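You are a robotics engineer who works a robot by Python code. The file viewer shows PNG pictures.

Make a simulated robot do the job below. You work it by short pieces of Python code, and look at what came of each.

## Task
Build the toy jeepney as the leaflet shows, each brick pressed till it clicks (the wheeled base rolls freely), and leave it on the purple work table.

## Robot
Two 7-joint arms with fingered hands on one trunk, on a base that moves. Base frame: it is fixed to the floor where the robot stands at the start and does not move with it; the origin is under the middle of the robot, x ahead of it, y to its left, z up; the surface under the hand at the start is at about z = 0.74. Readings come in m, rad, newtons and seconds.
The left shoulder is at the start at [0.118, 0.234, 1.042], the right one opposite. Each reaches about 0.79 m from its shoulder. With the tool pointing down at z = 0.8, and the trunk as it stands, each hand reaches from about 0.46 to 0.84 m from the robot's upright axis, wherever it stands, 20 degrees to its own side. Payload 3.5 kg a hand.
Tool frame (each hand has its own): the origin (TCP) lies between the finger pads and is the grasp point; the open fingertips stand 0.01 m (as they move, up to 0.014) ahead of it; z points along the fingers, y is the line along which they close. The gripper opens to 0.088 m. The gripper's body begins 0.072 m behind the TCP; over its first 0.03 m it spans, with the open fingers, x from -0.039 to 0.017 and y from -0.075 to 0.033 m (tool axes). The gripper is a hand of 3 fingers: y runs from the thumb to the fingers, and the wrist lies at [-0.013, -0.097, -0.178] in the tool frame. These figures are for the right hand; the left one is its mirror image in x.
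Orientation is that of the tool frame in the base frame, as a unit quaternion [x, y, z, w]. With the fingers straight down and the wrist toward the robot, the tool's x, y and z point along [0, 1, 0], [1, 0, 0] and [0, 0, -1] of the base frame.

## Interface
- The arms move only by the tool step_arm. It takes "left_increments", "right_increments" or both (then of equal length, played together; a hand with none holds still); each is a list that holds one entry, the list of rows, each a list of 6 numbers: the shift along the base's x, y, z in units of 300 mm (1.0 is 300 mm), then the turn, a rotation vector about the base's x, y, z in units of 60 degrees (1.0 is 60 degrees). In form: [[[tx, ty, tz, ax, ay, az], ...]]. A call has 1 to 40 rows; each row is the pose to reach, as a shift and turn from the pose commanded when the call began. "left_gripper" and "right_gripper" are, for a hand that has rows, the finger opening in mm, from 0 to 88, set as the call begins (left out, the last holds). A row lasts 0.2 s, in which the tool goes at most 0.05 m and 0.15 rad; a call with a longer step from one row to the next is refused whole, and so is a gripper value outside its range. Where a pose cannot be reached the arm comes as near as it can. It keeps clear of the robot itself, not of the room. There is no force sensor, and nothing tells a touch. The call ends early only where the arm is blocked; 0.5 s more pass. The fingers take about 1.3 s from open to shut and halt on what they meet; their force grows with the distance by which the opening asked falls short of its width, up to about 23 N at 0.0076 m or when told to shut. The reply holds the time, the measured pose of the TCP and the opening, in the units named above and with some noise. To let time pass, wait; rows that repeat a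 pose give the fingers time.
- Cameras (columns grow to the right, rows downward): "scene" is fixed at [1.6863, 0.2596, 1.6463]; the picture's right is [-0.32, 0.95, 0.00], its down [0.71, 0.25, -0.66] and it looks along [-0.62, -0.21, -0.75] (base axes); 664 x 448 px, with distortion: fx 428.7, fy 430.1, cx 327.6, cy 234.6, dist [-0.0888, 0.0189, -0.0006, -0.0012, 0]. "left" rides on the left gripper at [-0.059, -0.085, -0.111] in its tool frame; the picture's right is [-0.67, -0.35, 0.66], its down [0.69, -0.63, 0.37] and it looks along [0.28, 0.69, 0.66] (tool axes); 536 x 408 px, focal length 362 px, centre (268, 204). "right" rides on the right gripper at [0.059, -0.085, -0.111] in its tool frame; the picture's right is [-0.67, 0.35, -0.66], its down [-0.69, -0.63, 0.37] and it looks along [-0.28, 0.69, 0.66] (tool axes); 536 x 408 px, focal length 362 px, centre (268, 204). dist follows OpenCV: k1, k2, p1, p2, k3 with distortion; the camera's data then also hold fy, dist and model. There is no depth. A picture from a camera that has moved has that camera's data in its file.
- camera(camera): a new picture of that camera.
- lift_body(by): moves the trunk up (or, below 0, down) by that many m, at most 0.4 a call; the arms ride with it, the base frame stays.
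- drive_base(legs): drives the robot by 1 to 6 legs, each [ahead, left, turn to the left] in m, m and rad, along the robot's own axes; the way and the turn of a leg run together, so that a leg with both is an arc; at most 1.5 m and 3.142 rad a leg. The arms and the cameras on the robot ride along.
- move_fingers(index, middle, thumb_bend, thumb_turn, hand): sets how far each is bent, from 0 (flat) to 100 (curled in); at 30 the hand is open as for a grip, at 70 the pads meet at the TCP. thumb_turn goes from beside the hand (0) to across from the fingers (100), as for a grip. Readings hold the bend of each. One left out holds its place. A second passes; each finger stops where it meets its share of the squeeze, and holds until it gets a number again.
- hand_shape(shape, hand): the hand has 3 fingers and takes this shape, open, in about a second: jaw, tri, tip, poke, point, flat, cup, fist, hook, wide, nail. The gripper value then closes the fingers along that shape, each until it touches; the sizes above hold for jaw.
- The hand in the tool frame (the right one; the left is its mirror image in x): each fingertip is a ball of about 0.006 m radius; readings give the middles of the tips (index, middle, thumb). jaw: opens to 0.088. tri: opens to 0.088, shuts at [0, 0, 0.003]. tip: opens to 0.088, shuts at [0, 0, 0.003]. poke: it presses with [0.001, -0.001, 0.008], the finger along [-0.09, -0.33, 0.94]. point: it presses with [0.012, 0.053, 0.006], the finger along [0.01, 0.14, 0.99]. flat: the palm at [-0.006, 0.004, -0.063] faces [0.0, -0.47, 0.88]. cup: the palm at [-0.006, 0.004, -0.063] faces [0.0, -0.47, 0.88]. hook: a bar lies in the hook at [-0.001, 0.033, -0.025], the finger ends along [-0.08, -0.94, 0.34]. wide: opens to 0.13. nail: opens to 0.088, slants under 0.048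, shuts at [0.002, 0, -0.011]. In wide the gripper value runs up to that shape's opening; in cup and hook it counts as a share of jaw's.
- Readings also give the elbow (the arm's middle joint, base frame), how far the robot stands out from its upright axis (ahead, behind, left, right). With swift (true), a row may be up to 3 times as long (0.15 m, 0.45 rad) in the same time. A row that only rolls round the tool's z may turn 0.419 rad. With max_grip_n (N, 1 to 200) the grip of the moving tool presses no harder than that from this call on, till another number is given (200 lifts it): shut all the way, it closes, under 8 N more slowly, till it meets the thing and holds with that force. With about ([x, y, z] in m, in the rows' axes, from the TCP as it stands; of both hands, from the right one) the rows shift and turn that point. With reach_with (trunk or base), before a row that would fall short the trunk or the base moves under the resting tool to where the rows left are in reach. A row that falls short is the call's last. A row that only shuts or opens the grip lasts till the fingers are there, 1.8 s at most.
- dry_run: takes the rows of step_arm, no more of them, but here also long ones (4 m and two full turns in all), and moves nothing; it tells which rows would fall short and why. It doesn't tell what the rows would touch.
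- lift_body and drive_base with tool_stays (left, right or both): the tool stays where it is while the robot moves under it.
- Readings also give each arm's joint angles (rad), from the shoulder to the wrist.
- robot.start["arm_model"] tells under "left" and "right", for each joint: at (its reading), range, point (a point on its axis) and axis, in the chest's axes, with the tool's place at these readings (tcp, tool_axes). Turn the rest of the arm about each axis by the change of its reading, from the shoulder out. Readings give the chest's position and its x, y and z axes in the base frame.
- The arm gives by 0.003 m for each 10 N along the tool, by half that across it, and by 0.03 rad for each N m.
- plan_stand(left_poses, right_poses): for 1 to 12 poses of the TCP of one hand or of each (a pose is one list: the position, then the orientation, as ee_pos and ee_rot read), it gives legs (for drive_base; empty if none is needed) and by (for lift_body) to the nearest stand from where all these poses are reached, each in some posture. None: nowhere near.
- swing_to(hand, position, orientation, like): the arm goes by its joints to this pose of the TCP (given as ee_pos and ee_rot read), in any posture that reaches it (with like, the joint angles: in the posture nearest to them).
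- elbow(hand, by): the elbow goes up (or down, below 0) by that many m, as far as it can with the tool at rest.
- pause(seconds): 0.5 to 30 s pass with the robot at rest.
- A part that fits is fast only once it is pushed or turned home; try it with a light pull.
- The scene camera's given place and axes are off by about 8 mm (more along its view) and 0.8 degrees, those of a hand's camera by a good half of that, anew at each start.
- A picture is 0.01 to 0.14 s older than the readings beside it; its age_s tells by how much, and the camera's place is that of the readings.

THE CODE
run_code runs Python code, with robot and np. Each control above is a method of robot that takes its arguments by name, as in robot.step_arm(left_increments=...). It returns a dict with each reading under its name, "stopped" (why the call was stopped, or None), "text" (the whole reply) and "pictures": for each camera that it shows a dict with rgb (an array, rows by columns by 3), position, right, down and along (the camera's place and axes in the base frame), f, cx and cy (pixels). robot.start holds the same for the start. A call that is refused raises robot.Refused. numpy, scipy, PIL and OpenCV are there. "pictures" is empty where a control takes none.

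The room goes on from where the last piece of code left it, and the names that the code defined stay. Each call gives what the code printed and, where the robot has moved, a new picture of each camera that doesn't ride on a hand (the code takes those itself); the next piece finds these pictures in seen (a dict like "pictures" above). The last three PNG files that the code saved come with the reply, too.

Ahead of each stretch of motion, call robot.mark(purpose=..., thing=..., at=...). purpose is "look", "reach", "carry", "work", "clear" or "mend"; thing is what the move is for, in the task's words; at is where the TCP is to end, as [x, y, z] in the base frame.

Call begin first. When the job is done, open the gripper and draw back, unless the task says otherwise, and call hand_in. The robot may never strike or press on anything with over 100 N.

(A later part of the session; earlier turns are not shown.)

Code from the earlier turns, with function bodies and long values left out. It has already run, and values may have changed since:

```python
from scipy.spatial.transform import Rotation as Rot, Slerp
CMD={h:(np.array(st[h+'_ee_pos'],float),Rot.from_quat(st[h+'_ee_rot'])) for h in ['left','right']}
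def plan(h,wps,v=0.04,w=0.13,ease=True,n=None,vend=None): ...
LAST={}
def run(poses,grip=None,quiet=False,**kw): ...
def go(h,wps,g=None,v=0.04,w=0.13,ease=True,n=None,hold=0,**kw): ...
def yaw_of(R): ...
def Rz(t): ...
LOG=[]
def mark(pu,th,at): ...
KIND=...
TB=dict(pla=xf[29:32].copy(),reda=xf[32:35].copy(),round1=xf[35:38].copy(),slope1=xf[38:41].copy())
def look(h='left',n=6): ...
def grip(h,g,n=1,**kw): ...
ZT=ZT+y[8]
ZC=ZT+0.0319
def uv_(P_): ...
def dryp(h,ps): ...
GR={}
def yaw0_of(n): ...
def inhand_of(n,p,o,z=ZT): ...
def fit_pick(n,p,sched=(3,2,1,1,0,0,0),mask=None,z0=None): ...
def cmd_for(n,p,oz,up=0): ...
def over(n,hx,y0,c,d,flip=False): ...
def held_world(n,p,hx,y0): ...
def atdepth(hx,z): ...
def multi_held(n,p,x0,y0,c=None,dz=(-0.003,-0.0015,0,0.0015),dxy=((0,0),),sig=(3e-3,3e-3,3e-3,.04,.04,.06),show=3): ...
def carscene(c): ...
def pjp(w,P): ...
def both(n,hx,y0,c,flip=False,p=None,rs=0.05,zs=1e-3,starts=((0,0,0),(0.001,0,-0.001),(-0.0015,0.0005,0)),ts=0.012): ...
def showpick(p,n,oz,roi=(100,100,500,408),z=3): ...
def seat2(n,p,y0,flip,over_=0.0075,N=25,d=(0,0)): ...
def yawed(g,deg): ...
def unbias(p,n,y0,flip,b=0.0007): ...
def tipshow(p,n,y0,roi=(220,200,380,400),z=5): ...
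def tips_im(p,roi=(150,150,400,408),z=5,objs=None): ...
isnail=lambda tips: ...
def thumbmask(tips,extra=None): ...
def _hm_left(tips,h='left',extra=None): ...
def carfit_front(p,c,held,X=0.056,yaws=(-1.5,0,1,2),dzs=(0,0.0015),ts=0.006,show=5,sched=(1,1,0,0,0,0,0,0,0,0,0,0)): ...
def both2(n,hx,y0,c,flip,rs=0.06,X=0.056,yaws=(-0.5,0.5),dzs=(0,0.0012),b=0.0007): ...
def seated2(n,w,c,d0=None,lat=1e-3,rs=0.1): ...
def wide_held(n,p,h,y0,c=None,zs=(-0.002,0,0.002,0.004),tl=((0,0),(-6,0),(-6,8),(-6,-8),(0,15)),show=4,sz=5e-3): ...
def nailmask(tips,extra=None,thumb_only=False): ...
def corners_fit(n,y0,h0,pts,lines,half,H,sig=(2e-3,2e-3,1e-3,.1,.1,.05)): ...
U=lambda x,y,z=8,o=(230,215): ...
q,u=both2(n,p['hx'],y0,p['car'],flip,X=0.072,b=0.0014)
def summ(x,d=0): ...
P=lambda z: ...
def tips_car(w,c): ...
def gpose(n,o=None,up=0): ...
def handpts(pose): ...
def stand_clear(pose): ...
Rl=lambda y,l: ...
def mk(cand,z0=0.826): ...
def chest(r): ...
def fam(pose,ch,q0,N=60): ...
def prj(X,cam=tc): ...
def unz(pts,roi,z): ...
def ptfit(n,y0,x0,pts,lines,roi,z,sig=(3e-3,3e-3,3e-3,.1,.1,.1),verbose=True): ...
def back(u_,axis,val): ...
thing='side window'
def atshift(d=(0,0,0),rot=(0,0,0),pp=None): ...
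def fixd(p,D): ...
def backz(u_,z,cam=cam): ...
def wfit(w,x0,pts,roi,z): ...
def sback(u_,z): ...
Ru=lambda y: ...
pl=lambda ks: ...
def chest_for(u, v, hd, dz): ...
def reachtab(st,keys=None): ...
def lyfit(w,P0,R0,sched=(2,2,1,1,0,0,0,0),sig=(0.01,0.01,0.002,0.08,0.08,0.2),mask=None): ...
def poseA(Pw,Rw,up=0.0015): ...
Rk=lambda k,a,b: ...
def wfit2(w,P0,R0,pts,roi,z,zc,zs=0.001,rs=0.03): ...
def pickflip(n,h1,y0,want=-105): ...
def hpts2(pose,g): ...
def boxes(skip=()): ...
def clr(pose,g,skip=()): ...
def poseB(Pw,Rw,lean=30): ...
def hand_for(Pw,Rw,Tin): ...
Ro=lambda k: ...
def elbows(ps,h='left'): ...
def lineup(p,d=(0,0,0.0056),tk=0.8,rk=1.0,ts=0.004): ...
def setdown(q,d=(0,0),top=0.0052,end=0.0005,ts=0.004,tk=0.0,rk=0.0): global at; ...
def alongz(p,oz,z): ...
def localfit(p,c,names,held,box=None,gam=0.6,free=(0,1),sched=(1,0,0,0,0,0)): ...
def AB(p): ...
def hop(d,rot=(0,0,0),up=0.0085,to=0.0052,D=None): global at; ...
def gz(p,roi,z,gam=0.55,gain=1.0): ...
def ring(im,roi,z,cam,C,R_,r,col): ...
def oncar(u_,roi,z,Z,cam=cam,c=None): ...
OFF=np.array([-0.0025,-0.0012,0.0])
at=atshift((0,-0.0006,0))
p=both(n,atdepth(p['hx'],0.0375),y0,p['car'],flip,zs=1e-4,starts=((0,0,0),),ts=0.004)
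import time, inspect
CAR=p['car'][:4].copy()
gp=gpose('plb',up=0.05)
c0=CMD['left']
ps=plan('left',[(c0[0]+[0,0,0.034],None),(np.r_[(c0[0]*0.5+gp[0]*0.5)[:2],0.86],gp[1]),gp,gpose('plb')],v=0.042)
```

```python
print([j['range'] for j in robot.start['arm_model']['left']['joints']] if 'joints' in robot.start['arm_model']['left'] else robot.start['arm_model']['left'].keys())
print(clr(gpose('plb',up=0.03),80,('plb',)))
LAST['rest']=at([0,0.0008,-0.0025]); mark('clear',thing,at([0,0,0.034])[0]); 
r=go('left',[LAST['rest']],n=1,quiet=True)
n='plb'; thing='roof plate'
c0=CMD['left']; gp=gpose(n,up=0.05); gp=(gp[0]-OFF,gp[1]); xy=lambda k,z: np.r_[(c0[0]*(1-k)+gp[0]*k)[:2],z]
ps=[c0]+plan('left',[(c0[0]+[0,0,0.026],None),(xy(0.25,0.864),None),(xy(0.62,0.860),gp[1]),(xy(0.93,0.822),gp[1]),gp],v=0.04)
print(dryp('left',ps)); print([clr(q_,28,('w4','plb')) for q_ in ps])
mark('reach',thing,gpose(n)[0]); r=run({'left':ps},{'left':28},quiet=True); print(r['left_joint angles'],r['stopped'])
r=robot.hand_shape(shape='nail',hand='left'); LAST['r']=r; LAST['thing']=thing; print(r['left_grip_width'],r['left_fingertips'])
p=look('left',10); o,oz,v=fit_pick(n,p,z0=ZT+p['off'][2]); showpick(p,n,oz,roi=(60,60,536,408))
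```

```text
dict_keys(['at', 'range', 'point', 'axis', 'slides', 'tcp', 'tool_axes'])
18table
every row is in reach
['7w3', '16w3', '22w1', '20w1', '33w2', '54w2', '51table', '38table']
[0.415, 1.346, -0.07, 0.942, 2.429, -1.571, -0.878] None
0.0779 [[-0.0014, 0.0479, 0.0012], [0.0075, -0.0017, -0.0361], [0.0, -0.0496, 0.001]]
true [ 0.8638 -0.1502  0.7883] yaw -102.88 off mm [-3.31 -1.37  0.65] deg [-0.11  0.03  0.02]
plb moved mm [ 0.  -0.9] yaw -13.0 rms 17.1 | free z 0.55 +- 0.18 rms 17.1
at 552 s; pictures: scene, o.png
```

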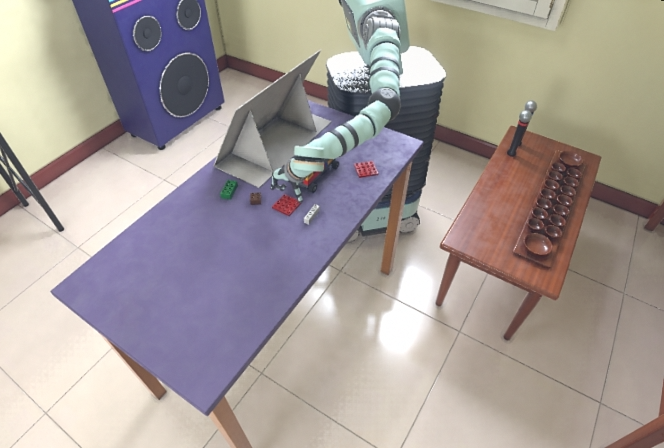

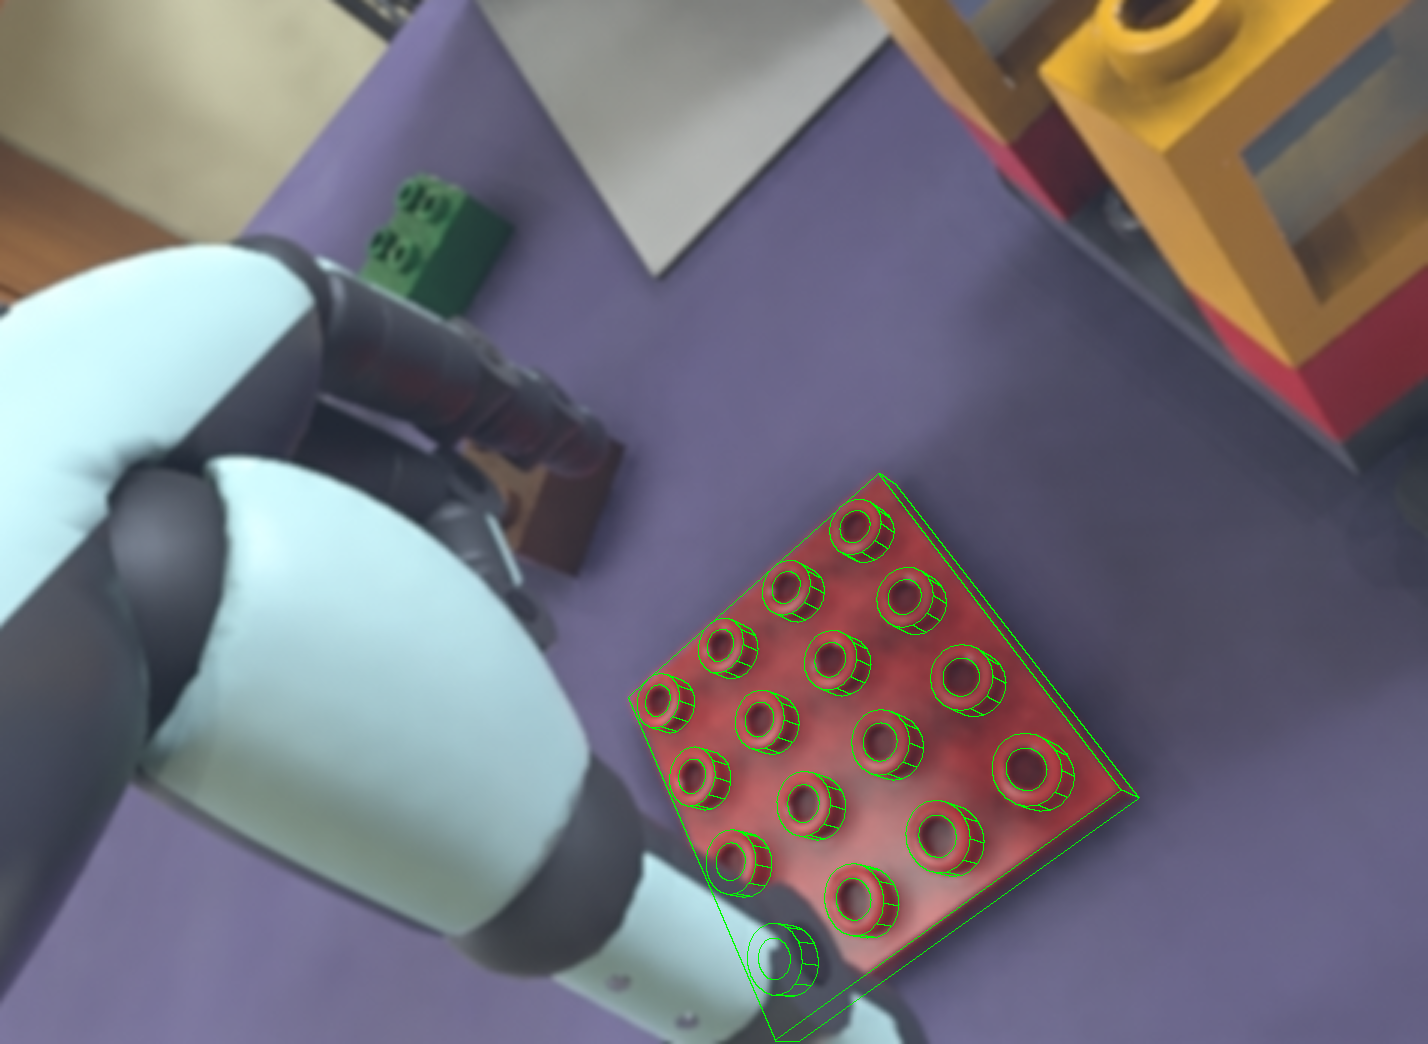

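```python
oz=alongz(p,oz,ZT+p['off'][2]) if False else oz
GR['plb']=(0.0,0,-0.002,-90); TB[n]=oz[:3].copy()
g=cmd_for(n,p,oz,up=0.016); print(g[0],CMD['left'][0])
r=go('left',[g],g=69,v=0.016,quiet=True); print(r['left_grip_width'],r['left_fingertips'],r['left_bend'],r['left_joint angles'])
p=look('left',12); o,oz,v=fit_pick(n,p,z0=ZT+p['off'][2]); hx=inhand_of(n,p,oz,oz[3]); print((hx[:3]*1e3).round(2),np.degrees(hx[3:]).round(1))
tips_im(p,roi=(130,130,450,408),z=4,objs=[(n,KIND[n],np.r_[oz[:2],oz[3]],Rz(oz[2]))])
```

```text
[ 0.868  -0.1497  0.7535] [ 0.8671 -0.1489  0.7876]
0.0701 [[-0.0005, 0.0364, 0.0029], [0.0083, -0.0038, -0.0405], [0.0001, -0.0371, 0.0026]] [43.0, 94.0, 37.0, 100.0] [0.449, 1.276, -0.089, 0.876, 2.374, -1.548, -0.944]
true [ 0.866  -0.1517  0.7545] yaw -102.97 off mm [-1.97 -2.01  0.95] deg [-0.21  0.02  0.1 ]
plb moved mm [ 1.  -1.1] yaw -13.1 rms 13.7 | free z -0.4 +- 0.18 rms 13.3
[ 0.23  1.28 15.24] [ 0.2 -0.   0.1]
at 554 s; pictures: scene, o.png
```

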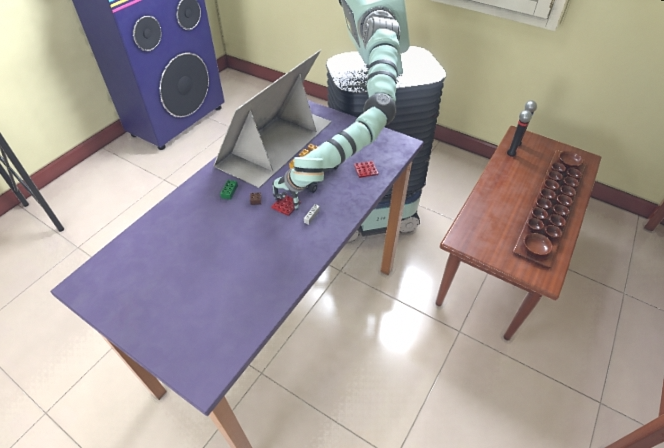

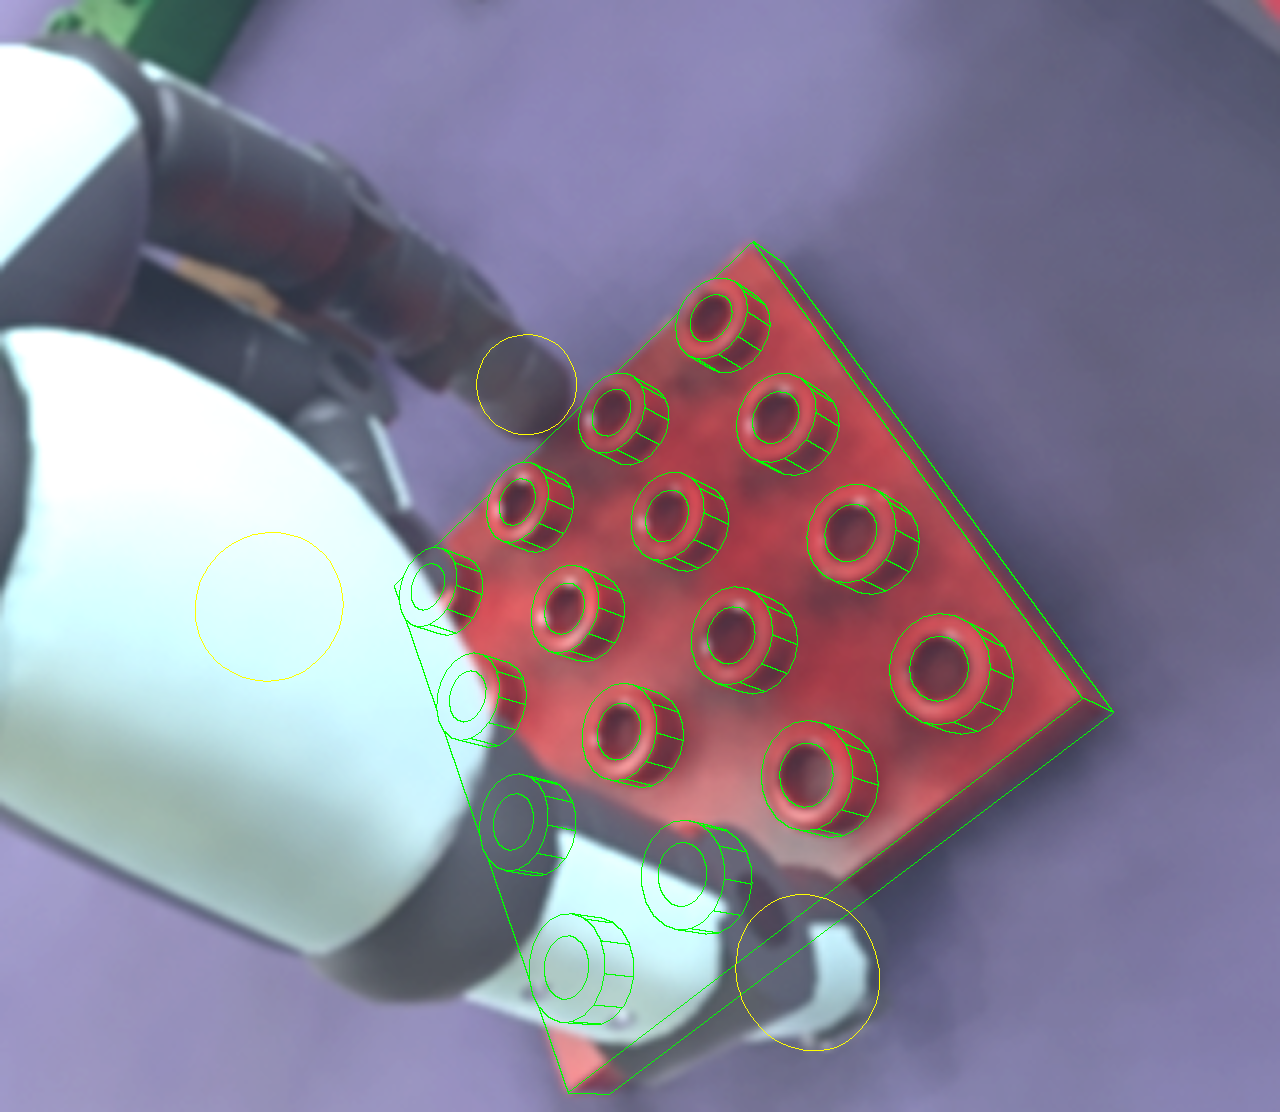

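```python
Rt=p['R']; c0=CMD['left']; sh=Rt.apply([hx[0]+0.0008,hx[1]+0.00035,0]); sh[2]=0
B=c0[0]+sh
r=run({'left':[(B,c0[1]),(B+[0,0,-0.004],c0[1]),(B+[0,0,-0.0085],c0[1])]},{'left':75},quiet=True); print(r['left_grip_width'],r['left_fingertips'],r['left_bend'],r['stopped'])
p=look('left',12); o,oz,v=fit_pick(n,p,z0=ZT+p['off'][2]); hx=inhand_of(n,p,oz,oz[3]); print((hx[:3]*1e3).round(2),np.degrees(hx[3:]).round(1))
tips_im(p,roi=(130,130,450,408),z=4,objs=[(n,KIND[n],np.r_[oz[:2],oz[3]],Rz(oz[2]))])
```

```text
0.0749 [[-0.0001, 0.0438, 0.0029], [0.0086, -0.0024, -0.0403], [0.0005, -0.0433, 0.0011]] [35.0, 93.0, 37.0, 99.0] None
true [ 0.8654 -0.1541  0.7472] yaw -102.94 off mm [-3.24 -2.64  2.21] deg [ 0.01 -0.2   0.13]
plb moved mm [ 0.1 -1. ] yaw -13.1 rms 15.6 | free z -0.27 +- 0.16 rms 14.0
[-0.21 -0.33  7.88] [-0.1 -0.2  0.2]
at 555 s; pictures: scene, o.png
```

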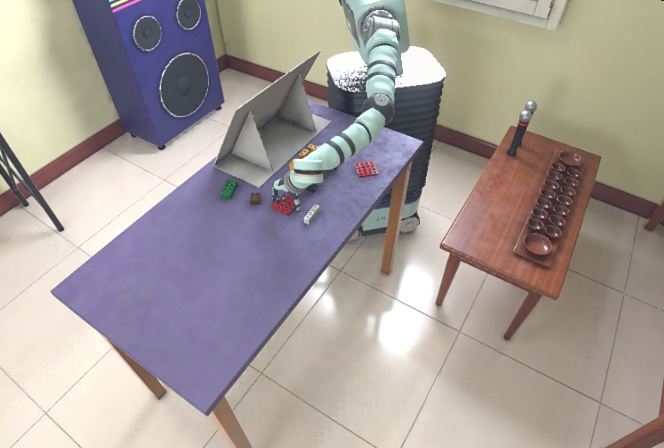

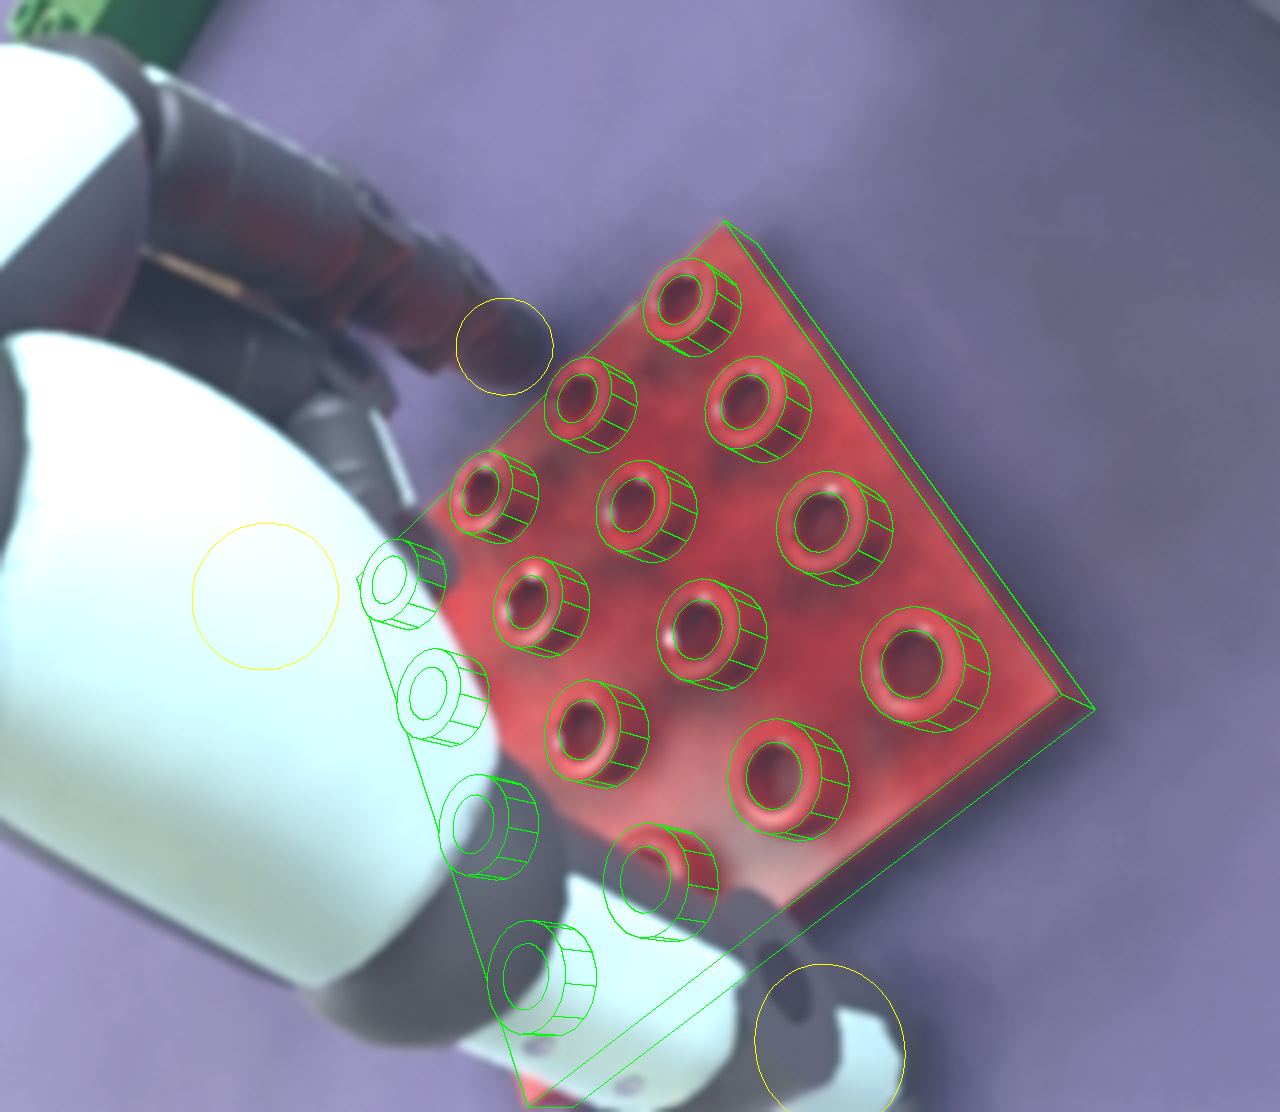

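```python
r=grip('left',0,n=2,max_grip_n=5); print(r['left_bend'])
p=look('left',12); o,oz,v=fit_pick(n,p,z0=ZT+p['off'][2]-0.0015); hx=inhand_of(n,p,oz,oz[3]); print((hx[:3]*1e3).round(2),np.degrees(hx[3:]).round(1))
y0=yaw0_of(n); h1=multi_held(n,p,hx,y0,dz=(-0.001,0,0.001))[0]
tips_im(p,roi=(130,130,450,408),z=4,objs=[(n,KIND[n],np.r_[oz[:2],oz[3]],Rz(oz[2]))])
```

```text
w 0.0554 tips [[1.4, 36.4, -5.6], [8.6, -2.4, -40.3], [-0.5, -34.2, -7.7]] t 555.6
[46.0, 93.0, 38.0, 100.0]
true [ 0.8665 -0.1539  0.7447] yaw -102.94 off mm [-2.12 -2.39 -0.31] deg [-0.11 -0.01  0.13]
plb moved mm [ 1.3 -2.1] yaw -12.0 rms 23.4 | free z -2.7 +- 0.39 rms 23.1
[0.18 1.26 7.79] [ 0.  -0.  -0.5]
  rms 20.7 [0.8  2.19 3.53] [-3.4  3.5 -0.2]
  rms 22.5 [1.91 3.88 8.89] [-3.1  4.1 -0.4]
  rms 22.6 [1.87 3.74 9.05] [-3.7  3.9 -0.3]
at 556 s; pictures: scene, o.png
```

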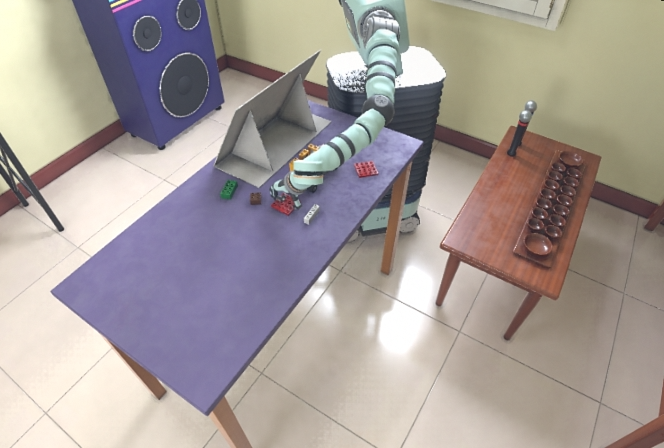

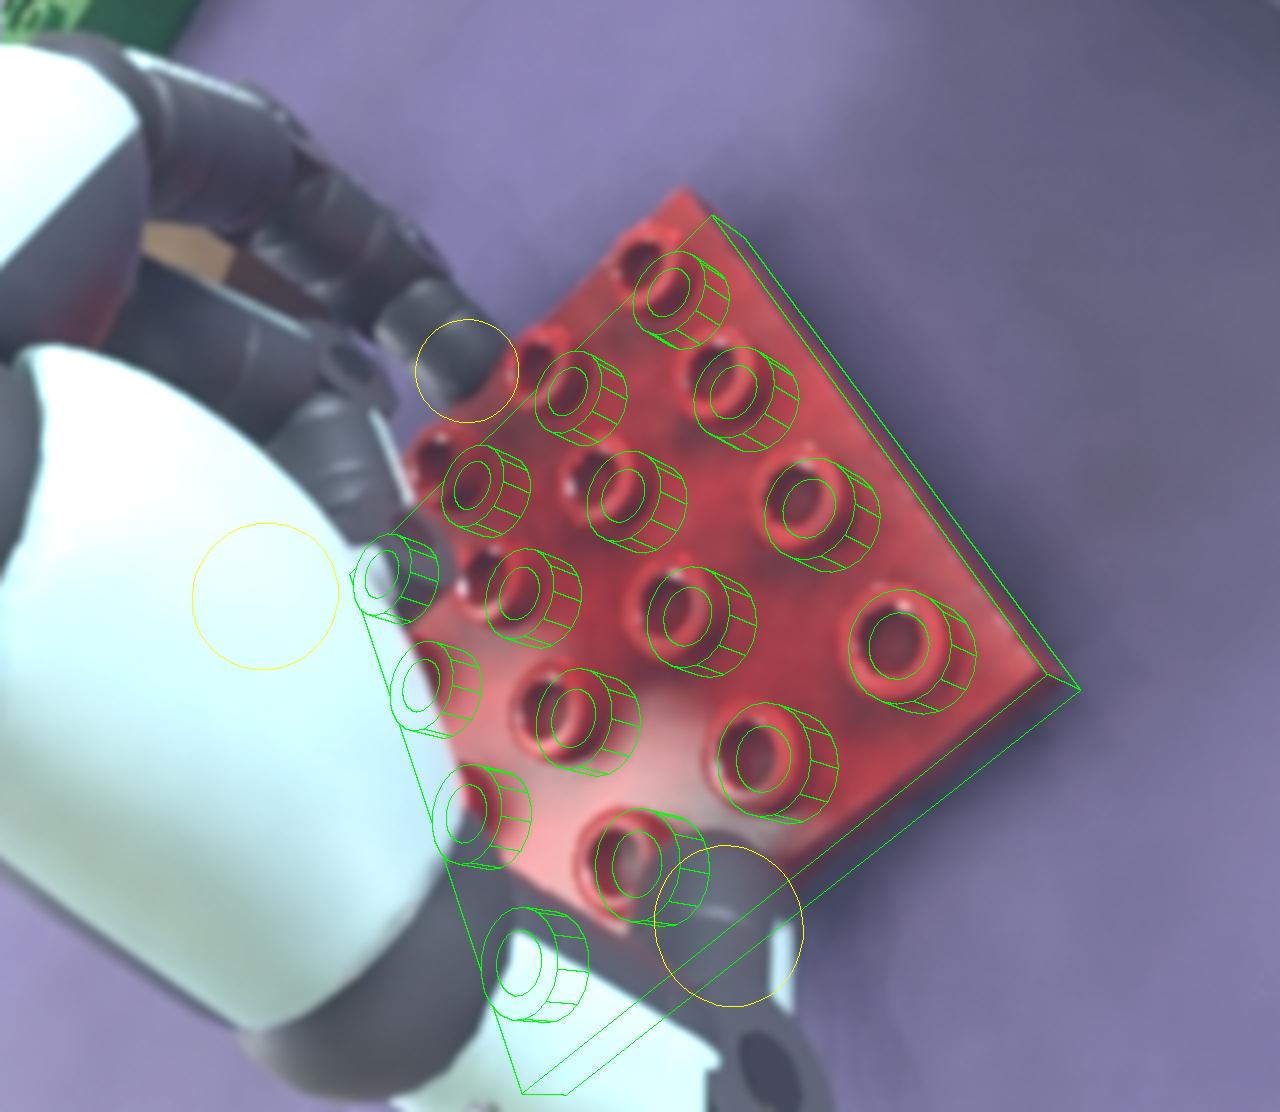

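```python
print(isnail(p['tips']))
p=look('left',12)
h1=wide_held(n,p,np.r_[0.0005,0.0015,0.0035,0,0,0],y0,zs=(-0.003,-0.001,0.001),tl=((-4,0),(-4,4),(-7,3),(-7,-3)))
def heldim(p,n,h,y0,roi=(130,130,450,408),z=4):
    tips_im(p,roi=roi,z=z,objs=[held_world(n,p,h,y0)])
heldim(p,n,h1,y0)
```

```text
True
true [ 0.8665 -0.1539  0.7447] yaw -102.94 off mm [-2.12 -2.39 -0.31] deg [-0.11 -0.01  0.13]
20.2 [-0.13  1.66  2.23] [-4.2  2.1  0.1]
20.2 [-0.11  1.72  2.3 ] [-4.2  2.1  0.1]
20.2 [-0.06  1.79  2.36] [-4.3  2.2  0.1]
20.3 [-0.06  1.78  2.36] [-4.3  2.2  0.1]
at 556 s; pictures: o.png
```

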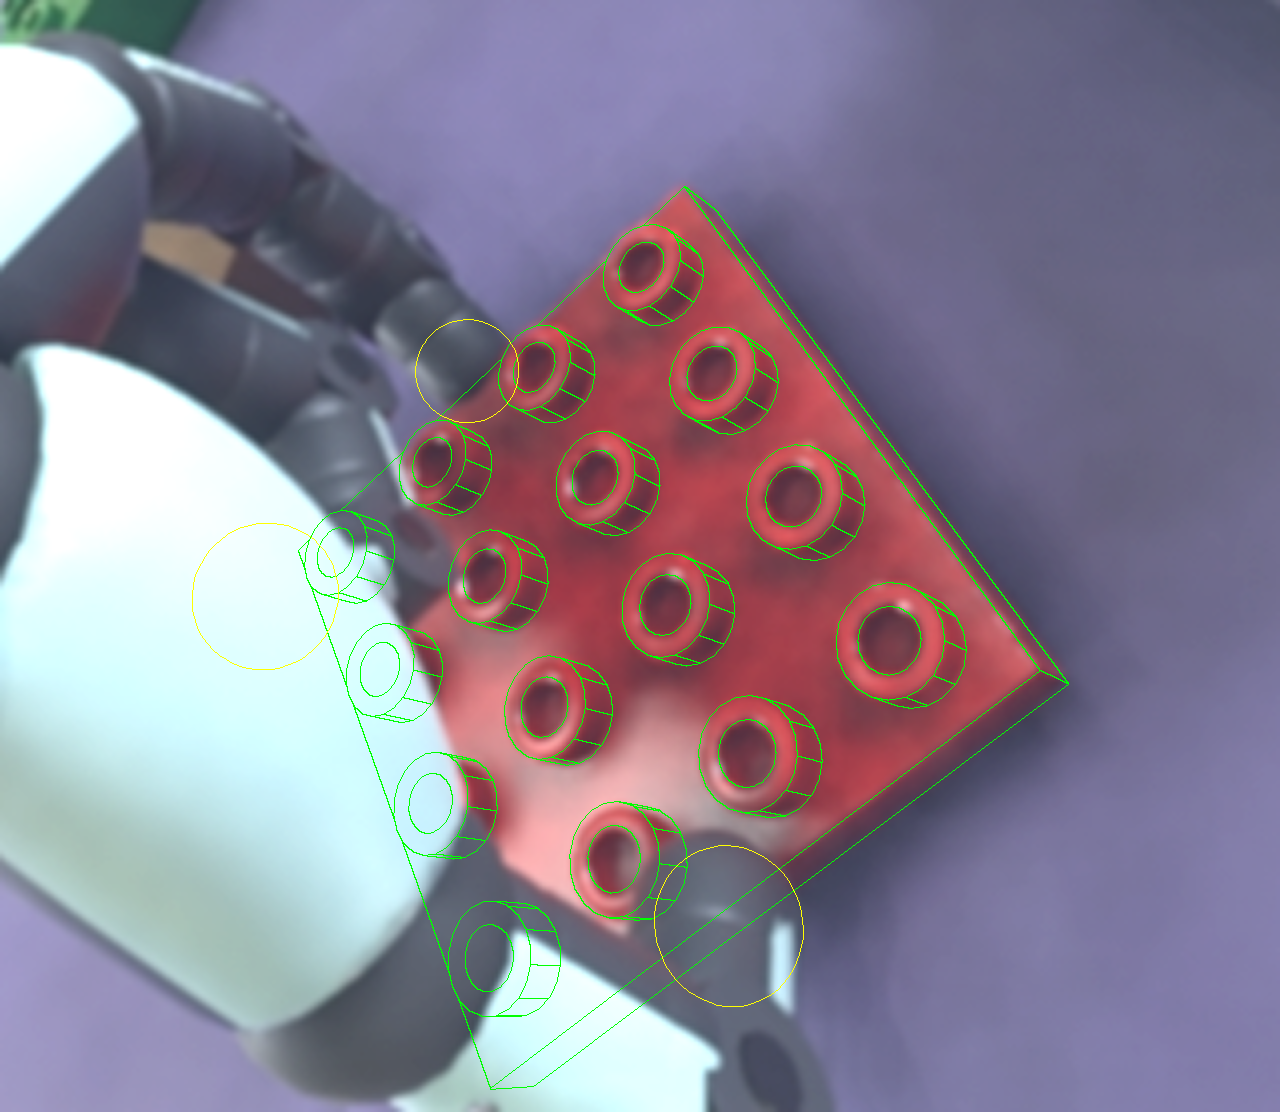

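```python
c0=CMD['left']; mark('carry',thing,c0[0]+[0,0,0.012])
r=run({'left':[(c0[0]+[0,0,z],c0[1]) for z in (-0.003,-0.0058,-0.0058,0.0,0.007,0.012)]},quiet=True); print(r['left_grip_width'],r['left_fingertips'],r['left_bend'],r['stopped'],r['clock'])
p=look('left',12)
h1=wide_held(n,p,np.r_[0.0,0.0015,0.002,0,0,0],y0,zs=(-0.003,-0.001,0.001),tl=((0,0),(-4,4),(0,-5),(3,3)))
heldim(p,n,h1,y0)
```

```text
0.0574 [[-0.0005, 0.0326, -0.0041], [0.0078, -0.0027, -0.0471], [0.0, -0.0328, -0.0064]] [49.0, 99.0, 38.0, 100.0] None 557.4
true [ 0.8657 -0.1544  0.7576] yaw -102.88 off mm [-2.95 -2.97  0.57] deg [-0.23  0.01  0.19]
13.4 [-0.32  2.3   7.29] [1.2 4.4 0. ]
13.5 [-0.34  2.04  7.01] [ 1.5  4.5 -0.1]
13.5 [-0.22  2.45  7.47] [1.1 4.5 0. ]
16.8 [-0.5   0.74  5.  ] [ 3.3  5.6 -0.1]
at 557 s; pictures: scene, o.png
```

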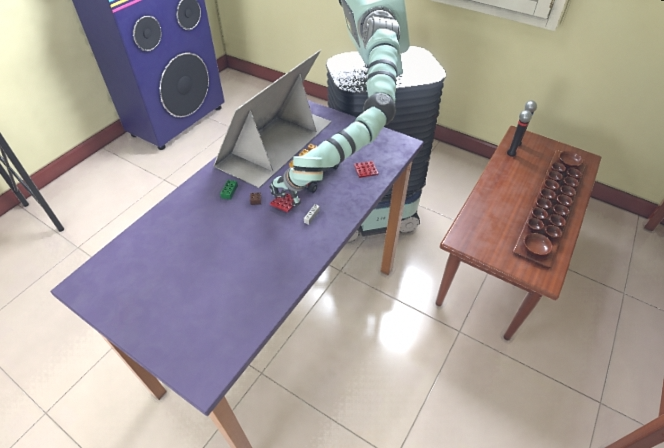

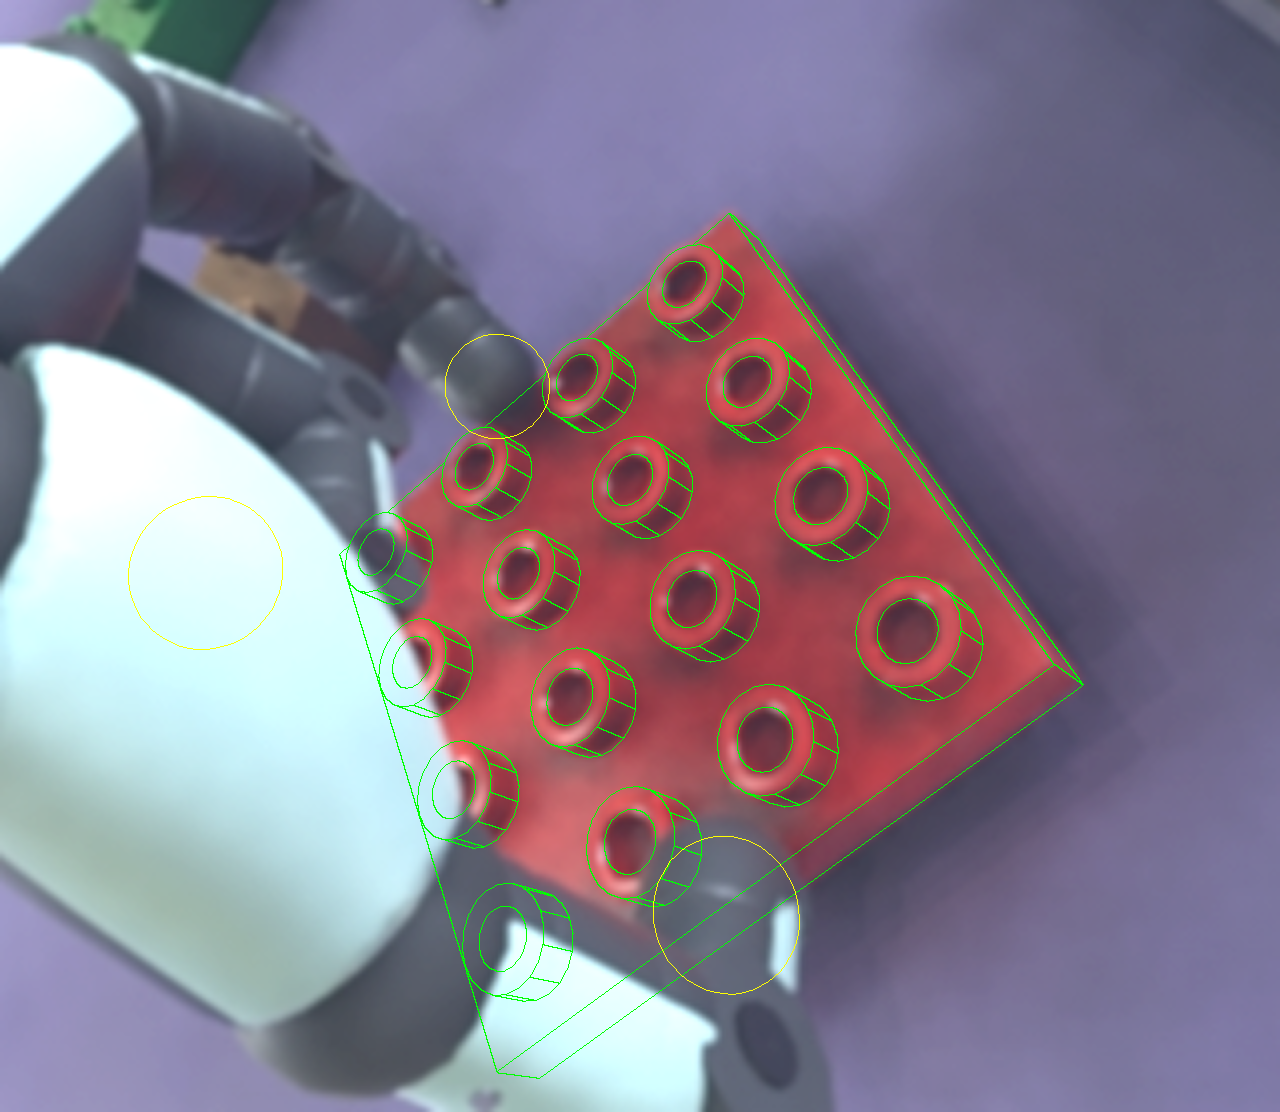

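```python
pA=p; r=robot.pause(seconds=3); LAST['r']=r; print(r['left_grip_width'],r['left_fingertips'],r['left_bend'],r['clock'])
p=look('left',12)
h2=wide_held(n,p,h1,y0,zs=(-0.001,0.001),tl=((1,4),(0,0),(3,8)))
print(np.abs(p['rgb'].astype(float)-pA['rgb'])[180:390,230:400].mean())
heldim(p,n,h1,y0)
```

```text
0.0574 [[-0.0005, 0.0326, -0.0041], [0.0078, -0.0027, -0.0471], [0.0, -0.0328, -0.0064]] [49.0, 99.0, 38.0, 100.0] 560.4
true [ 0.8657 -0.1542  0.7576] yaw -102.89 off mm [-2.95 -2.77  0.58] deg [-0.23 -0.    0.17]
13.7 [-0.32  2.35  7.36] [1.1 4.4 0.1]
13.7 [-0.31  2.36  7.36] [1.1 4.4 0. ]
13.7 [-0.31  2.35  7.36] [1.1 4.4 0. ]
13.7 [-0.31  2.35  7.36] [1.1 4.4 0. ]
1.8025863678804854
at 560 s; pictures: scene, o.png
```

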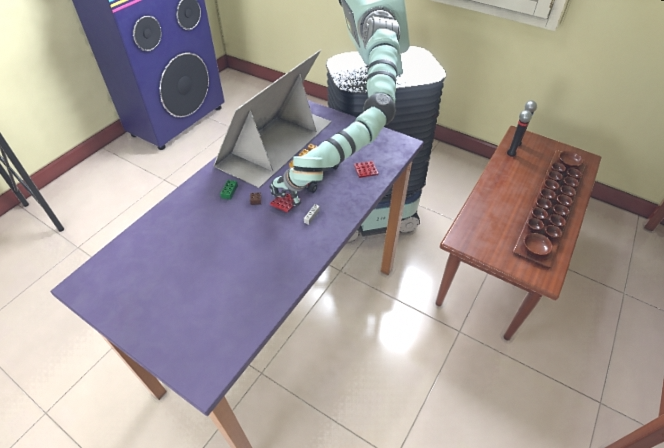

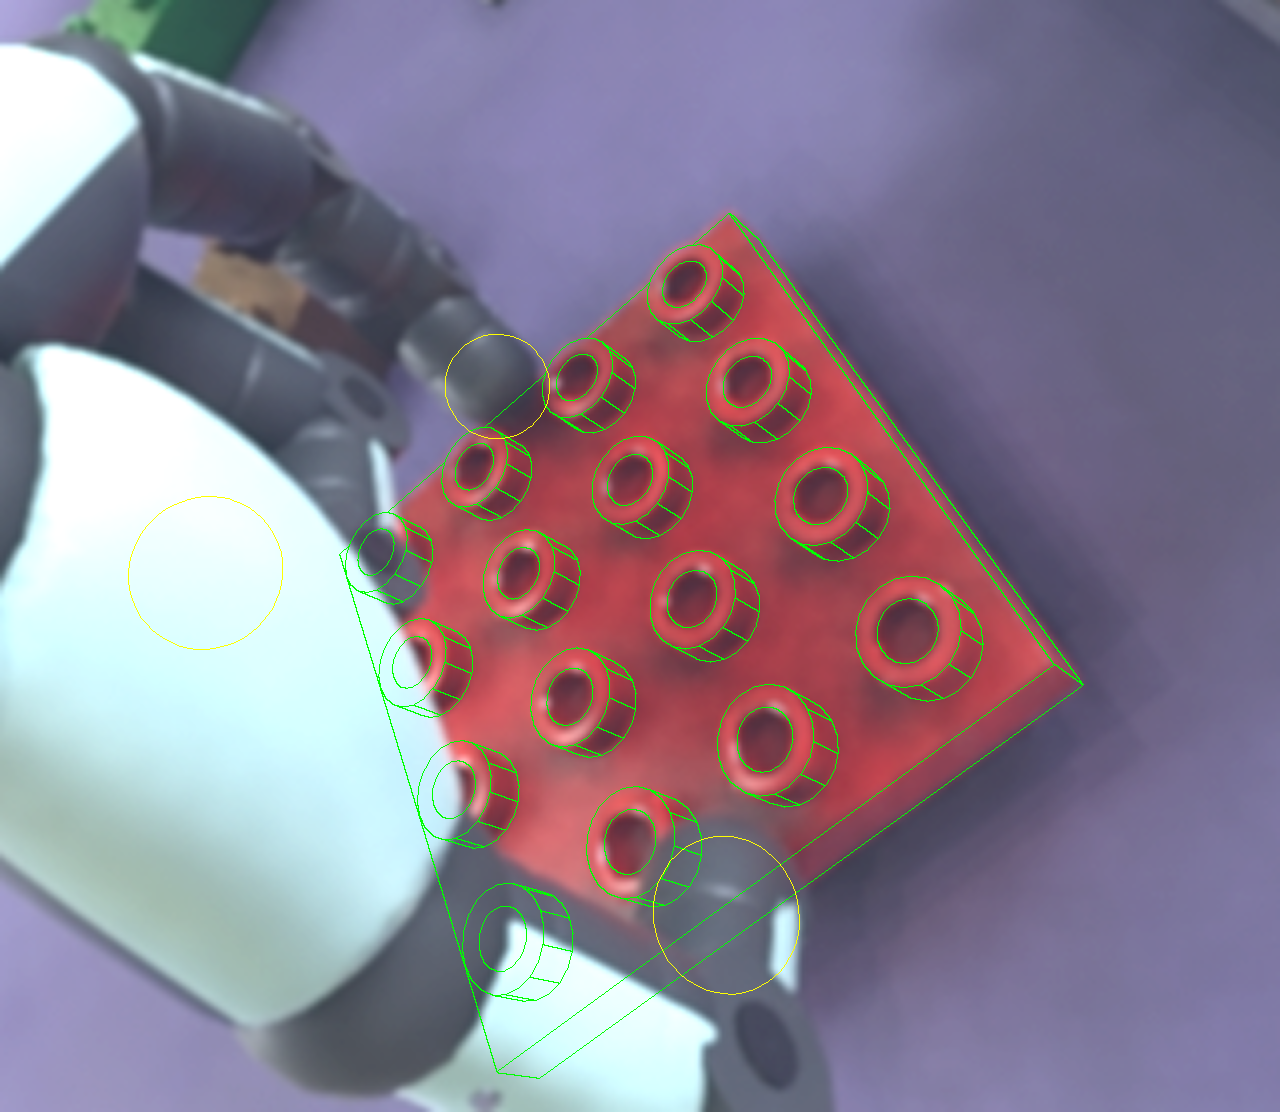

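```python
h1=atdepth(h2,0.0066); flip=pickflip(n,h1,y0,-105); print(flip,y0,(h1*1e3)[:3])
c0=CMD['left']; g=over(n,h1,y0,CAR,(0,0,0.0115),flip); g=(g[0]-OFF,g[1]); print(g[0],yaw_of(g[1]),np.degrees((g[1]*c0[1].inv()).as_rotvec()))
rv=(g[1]*c0[1].inv()).as_rotvec(); Rk_=lambda k: Rot.from_rotvec(rv*k)*c0[1]; xy=lambda k,z: np.r_[(c0[0]*(1-k)+g[0]*k)[:2],z]
ps=plan('left',[(xy(0,0.785),None),(xy(0.04,0.826),Rk_(0.2)),(xy(0.2,0.855),Rk_(0.4)),(xy(0.55,0.862),Rk_(0.7)),(xy(0.9,0.857),g[1]),g],v=0.026)
t=dryp('left',ps); print(len(ps),t); print(elbows(ps)); print([clr(q_,66,('plb',)) for q_ in ps]); print(np.array([np.r_[uv_(q_[0]),q_[0][2]] for q_ in ps]).round(3))
```

```text
True -0.0 [-0.6774  1.8434  6.6   ]
[ 0.698  -0.1137  0.8471] -103.57555035065563 [-0.1566  4.5371 -0.5487]
11 every row is in reach
([(0.61, 0.21, 0.98), (0.61, 0.22, 0.99), (0.61, 0.23, 1.01), (0.6, 0.24, 1.02), (0.59, 0.26, 1.04), (0.57, 0.28, 1.05), (0.55, 0.3, 1.06), (0.54, 0.32, 1.05), (0.52, 0.33, 1.05), (0.51, 0.34, 1.04), (0.51, 0.34, 1.04)], array([-0.55,  1.37,  0.68,  1.83,  2.42, -1.32, -0.54]))
['21table', '40brown', '62brown', '51w2', '33w2', '19w2', '19w2', '18w2', '15w3', '10w3', '5w3']
[[0.88  0.065 0.77  0.77 ]
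 [0.879 0.065 0.797 0.797]
 [0.874 0.065 0.823 0.823]
 [0.86  0.064 0.845 0.845]
 [0.837 0.064 0.857 0.857]
 [0.81  0.063 0.861 0.861]
 [0.784 0.062 0.862 0.862]
 [0.758 0.062 0.861 0.861]
 [0.731 0.061 0.858 0.858]
 [0.712 0.06  0.852 0.853]
 [0.705 0.06  0.847 0.847]]
at 560 s; pictures: scene
```

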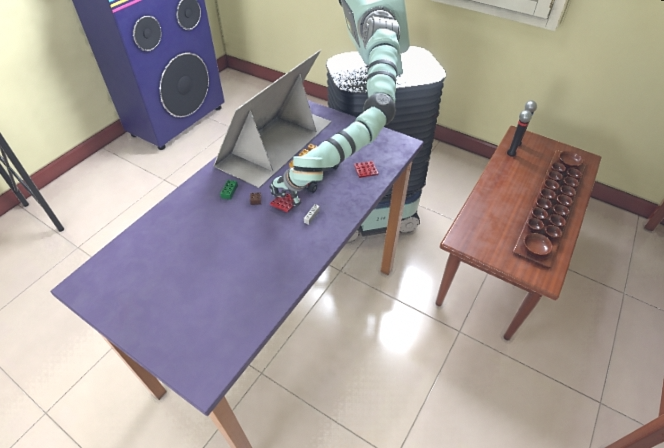

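```python
mark('carry',thing,g[0]); r=run({'left':ps},quiet=True); print(r['left_grip_width'],r['left_fingertips'],r['left_joint angles'],r['stopped'])
p=both(n,h2,y0,CAR,flip)
def sh(p,roi=(130,60,536,408),z=4):
    tips_im(p,roi=roi,z=z,objs=carscene(p['car'])+[held_world(n,p,p['hx'],y0)])
sh(p)
```

```text
0.0576 [[-0.0005, 0.0326, -0.0041], [0.0083, -0.0025, -0.0481], [-0.0001, -0.0325, -0.0065]] [-0.496, 1.307, 0.693, 1.857, 2.379, -1.393, -0.476] None
true [ 0.6961 -0.1151  0.848 ] yaw -103.51 off mm [-1.86 -1.38  0.92] deg [-0.06  0.02  0.07]
  car [ 709.09 -121.05  771.39] [166.53   0.27  -0.75] rms 22.2
  car [ 709.19 -121.01  771.78] [166.48   0.18  -0.61] rms 22.3
  car [ 709.47 -120.85  772.63] [166.49   0.07  -0.18] rms 22.5
held plb [0.23 1.56 7.17] deg [ 1.8 12.9  0.1] sd [0.07 0.11 0.15] [0.1 0.2 0.1] rms 18.5
off seat (car axes) mm [-0.78 -0.78 11.73] deg [-0.9  9.3 -0.2]
at 564 s; pictures: scene, o.png
```

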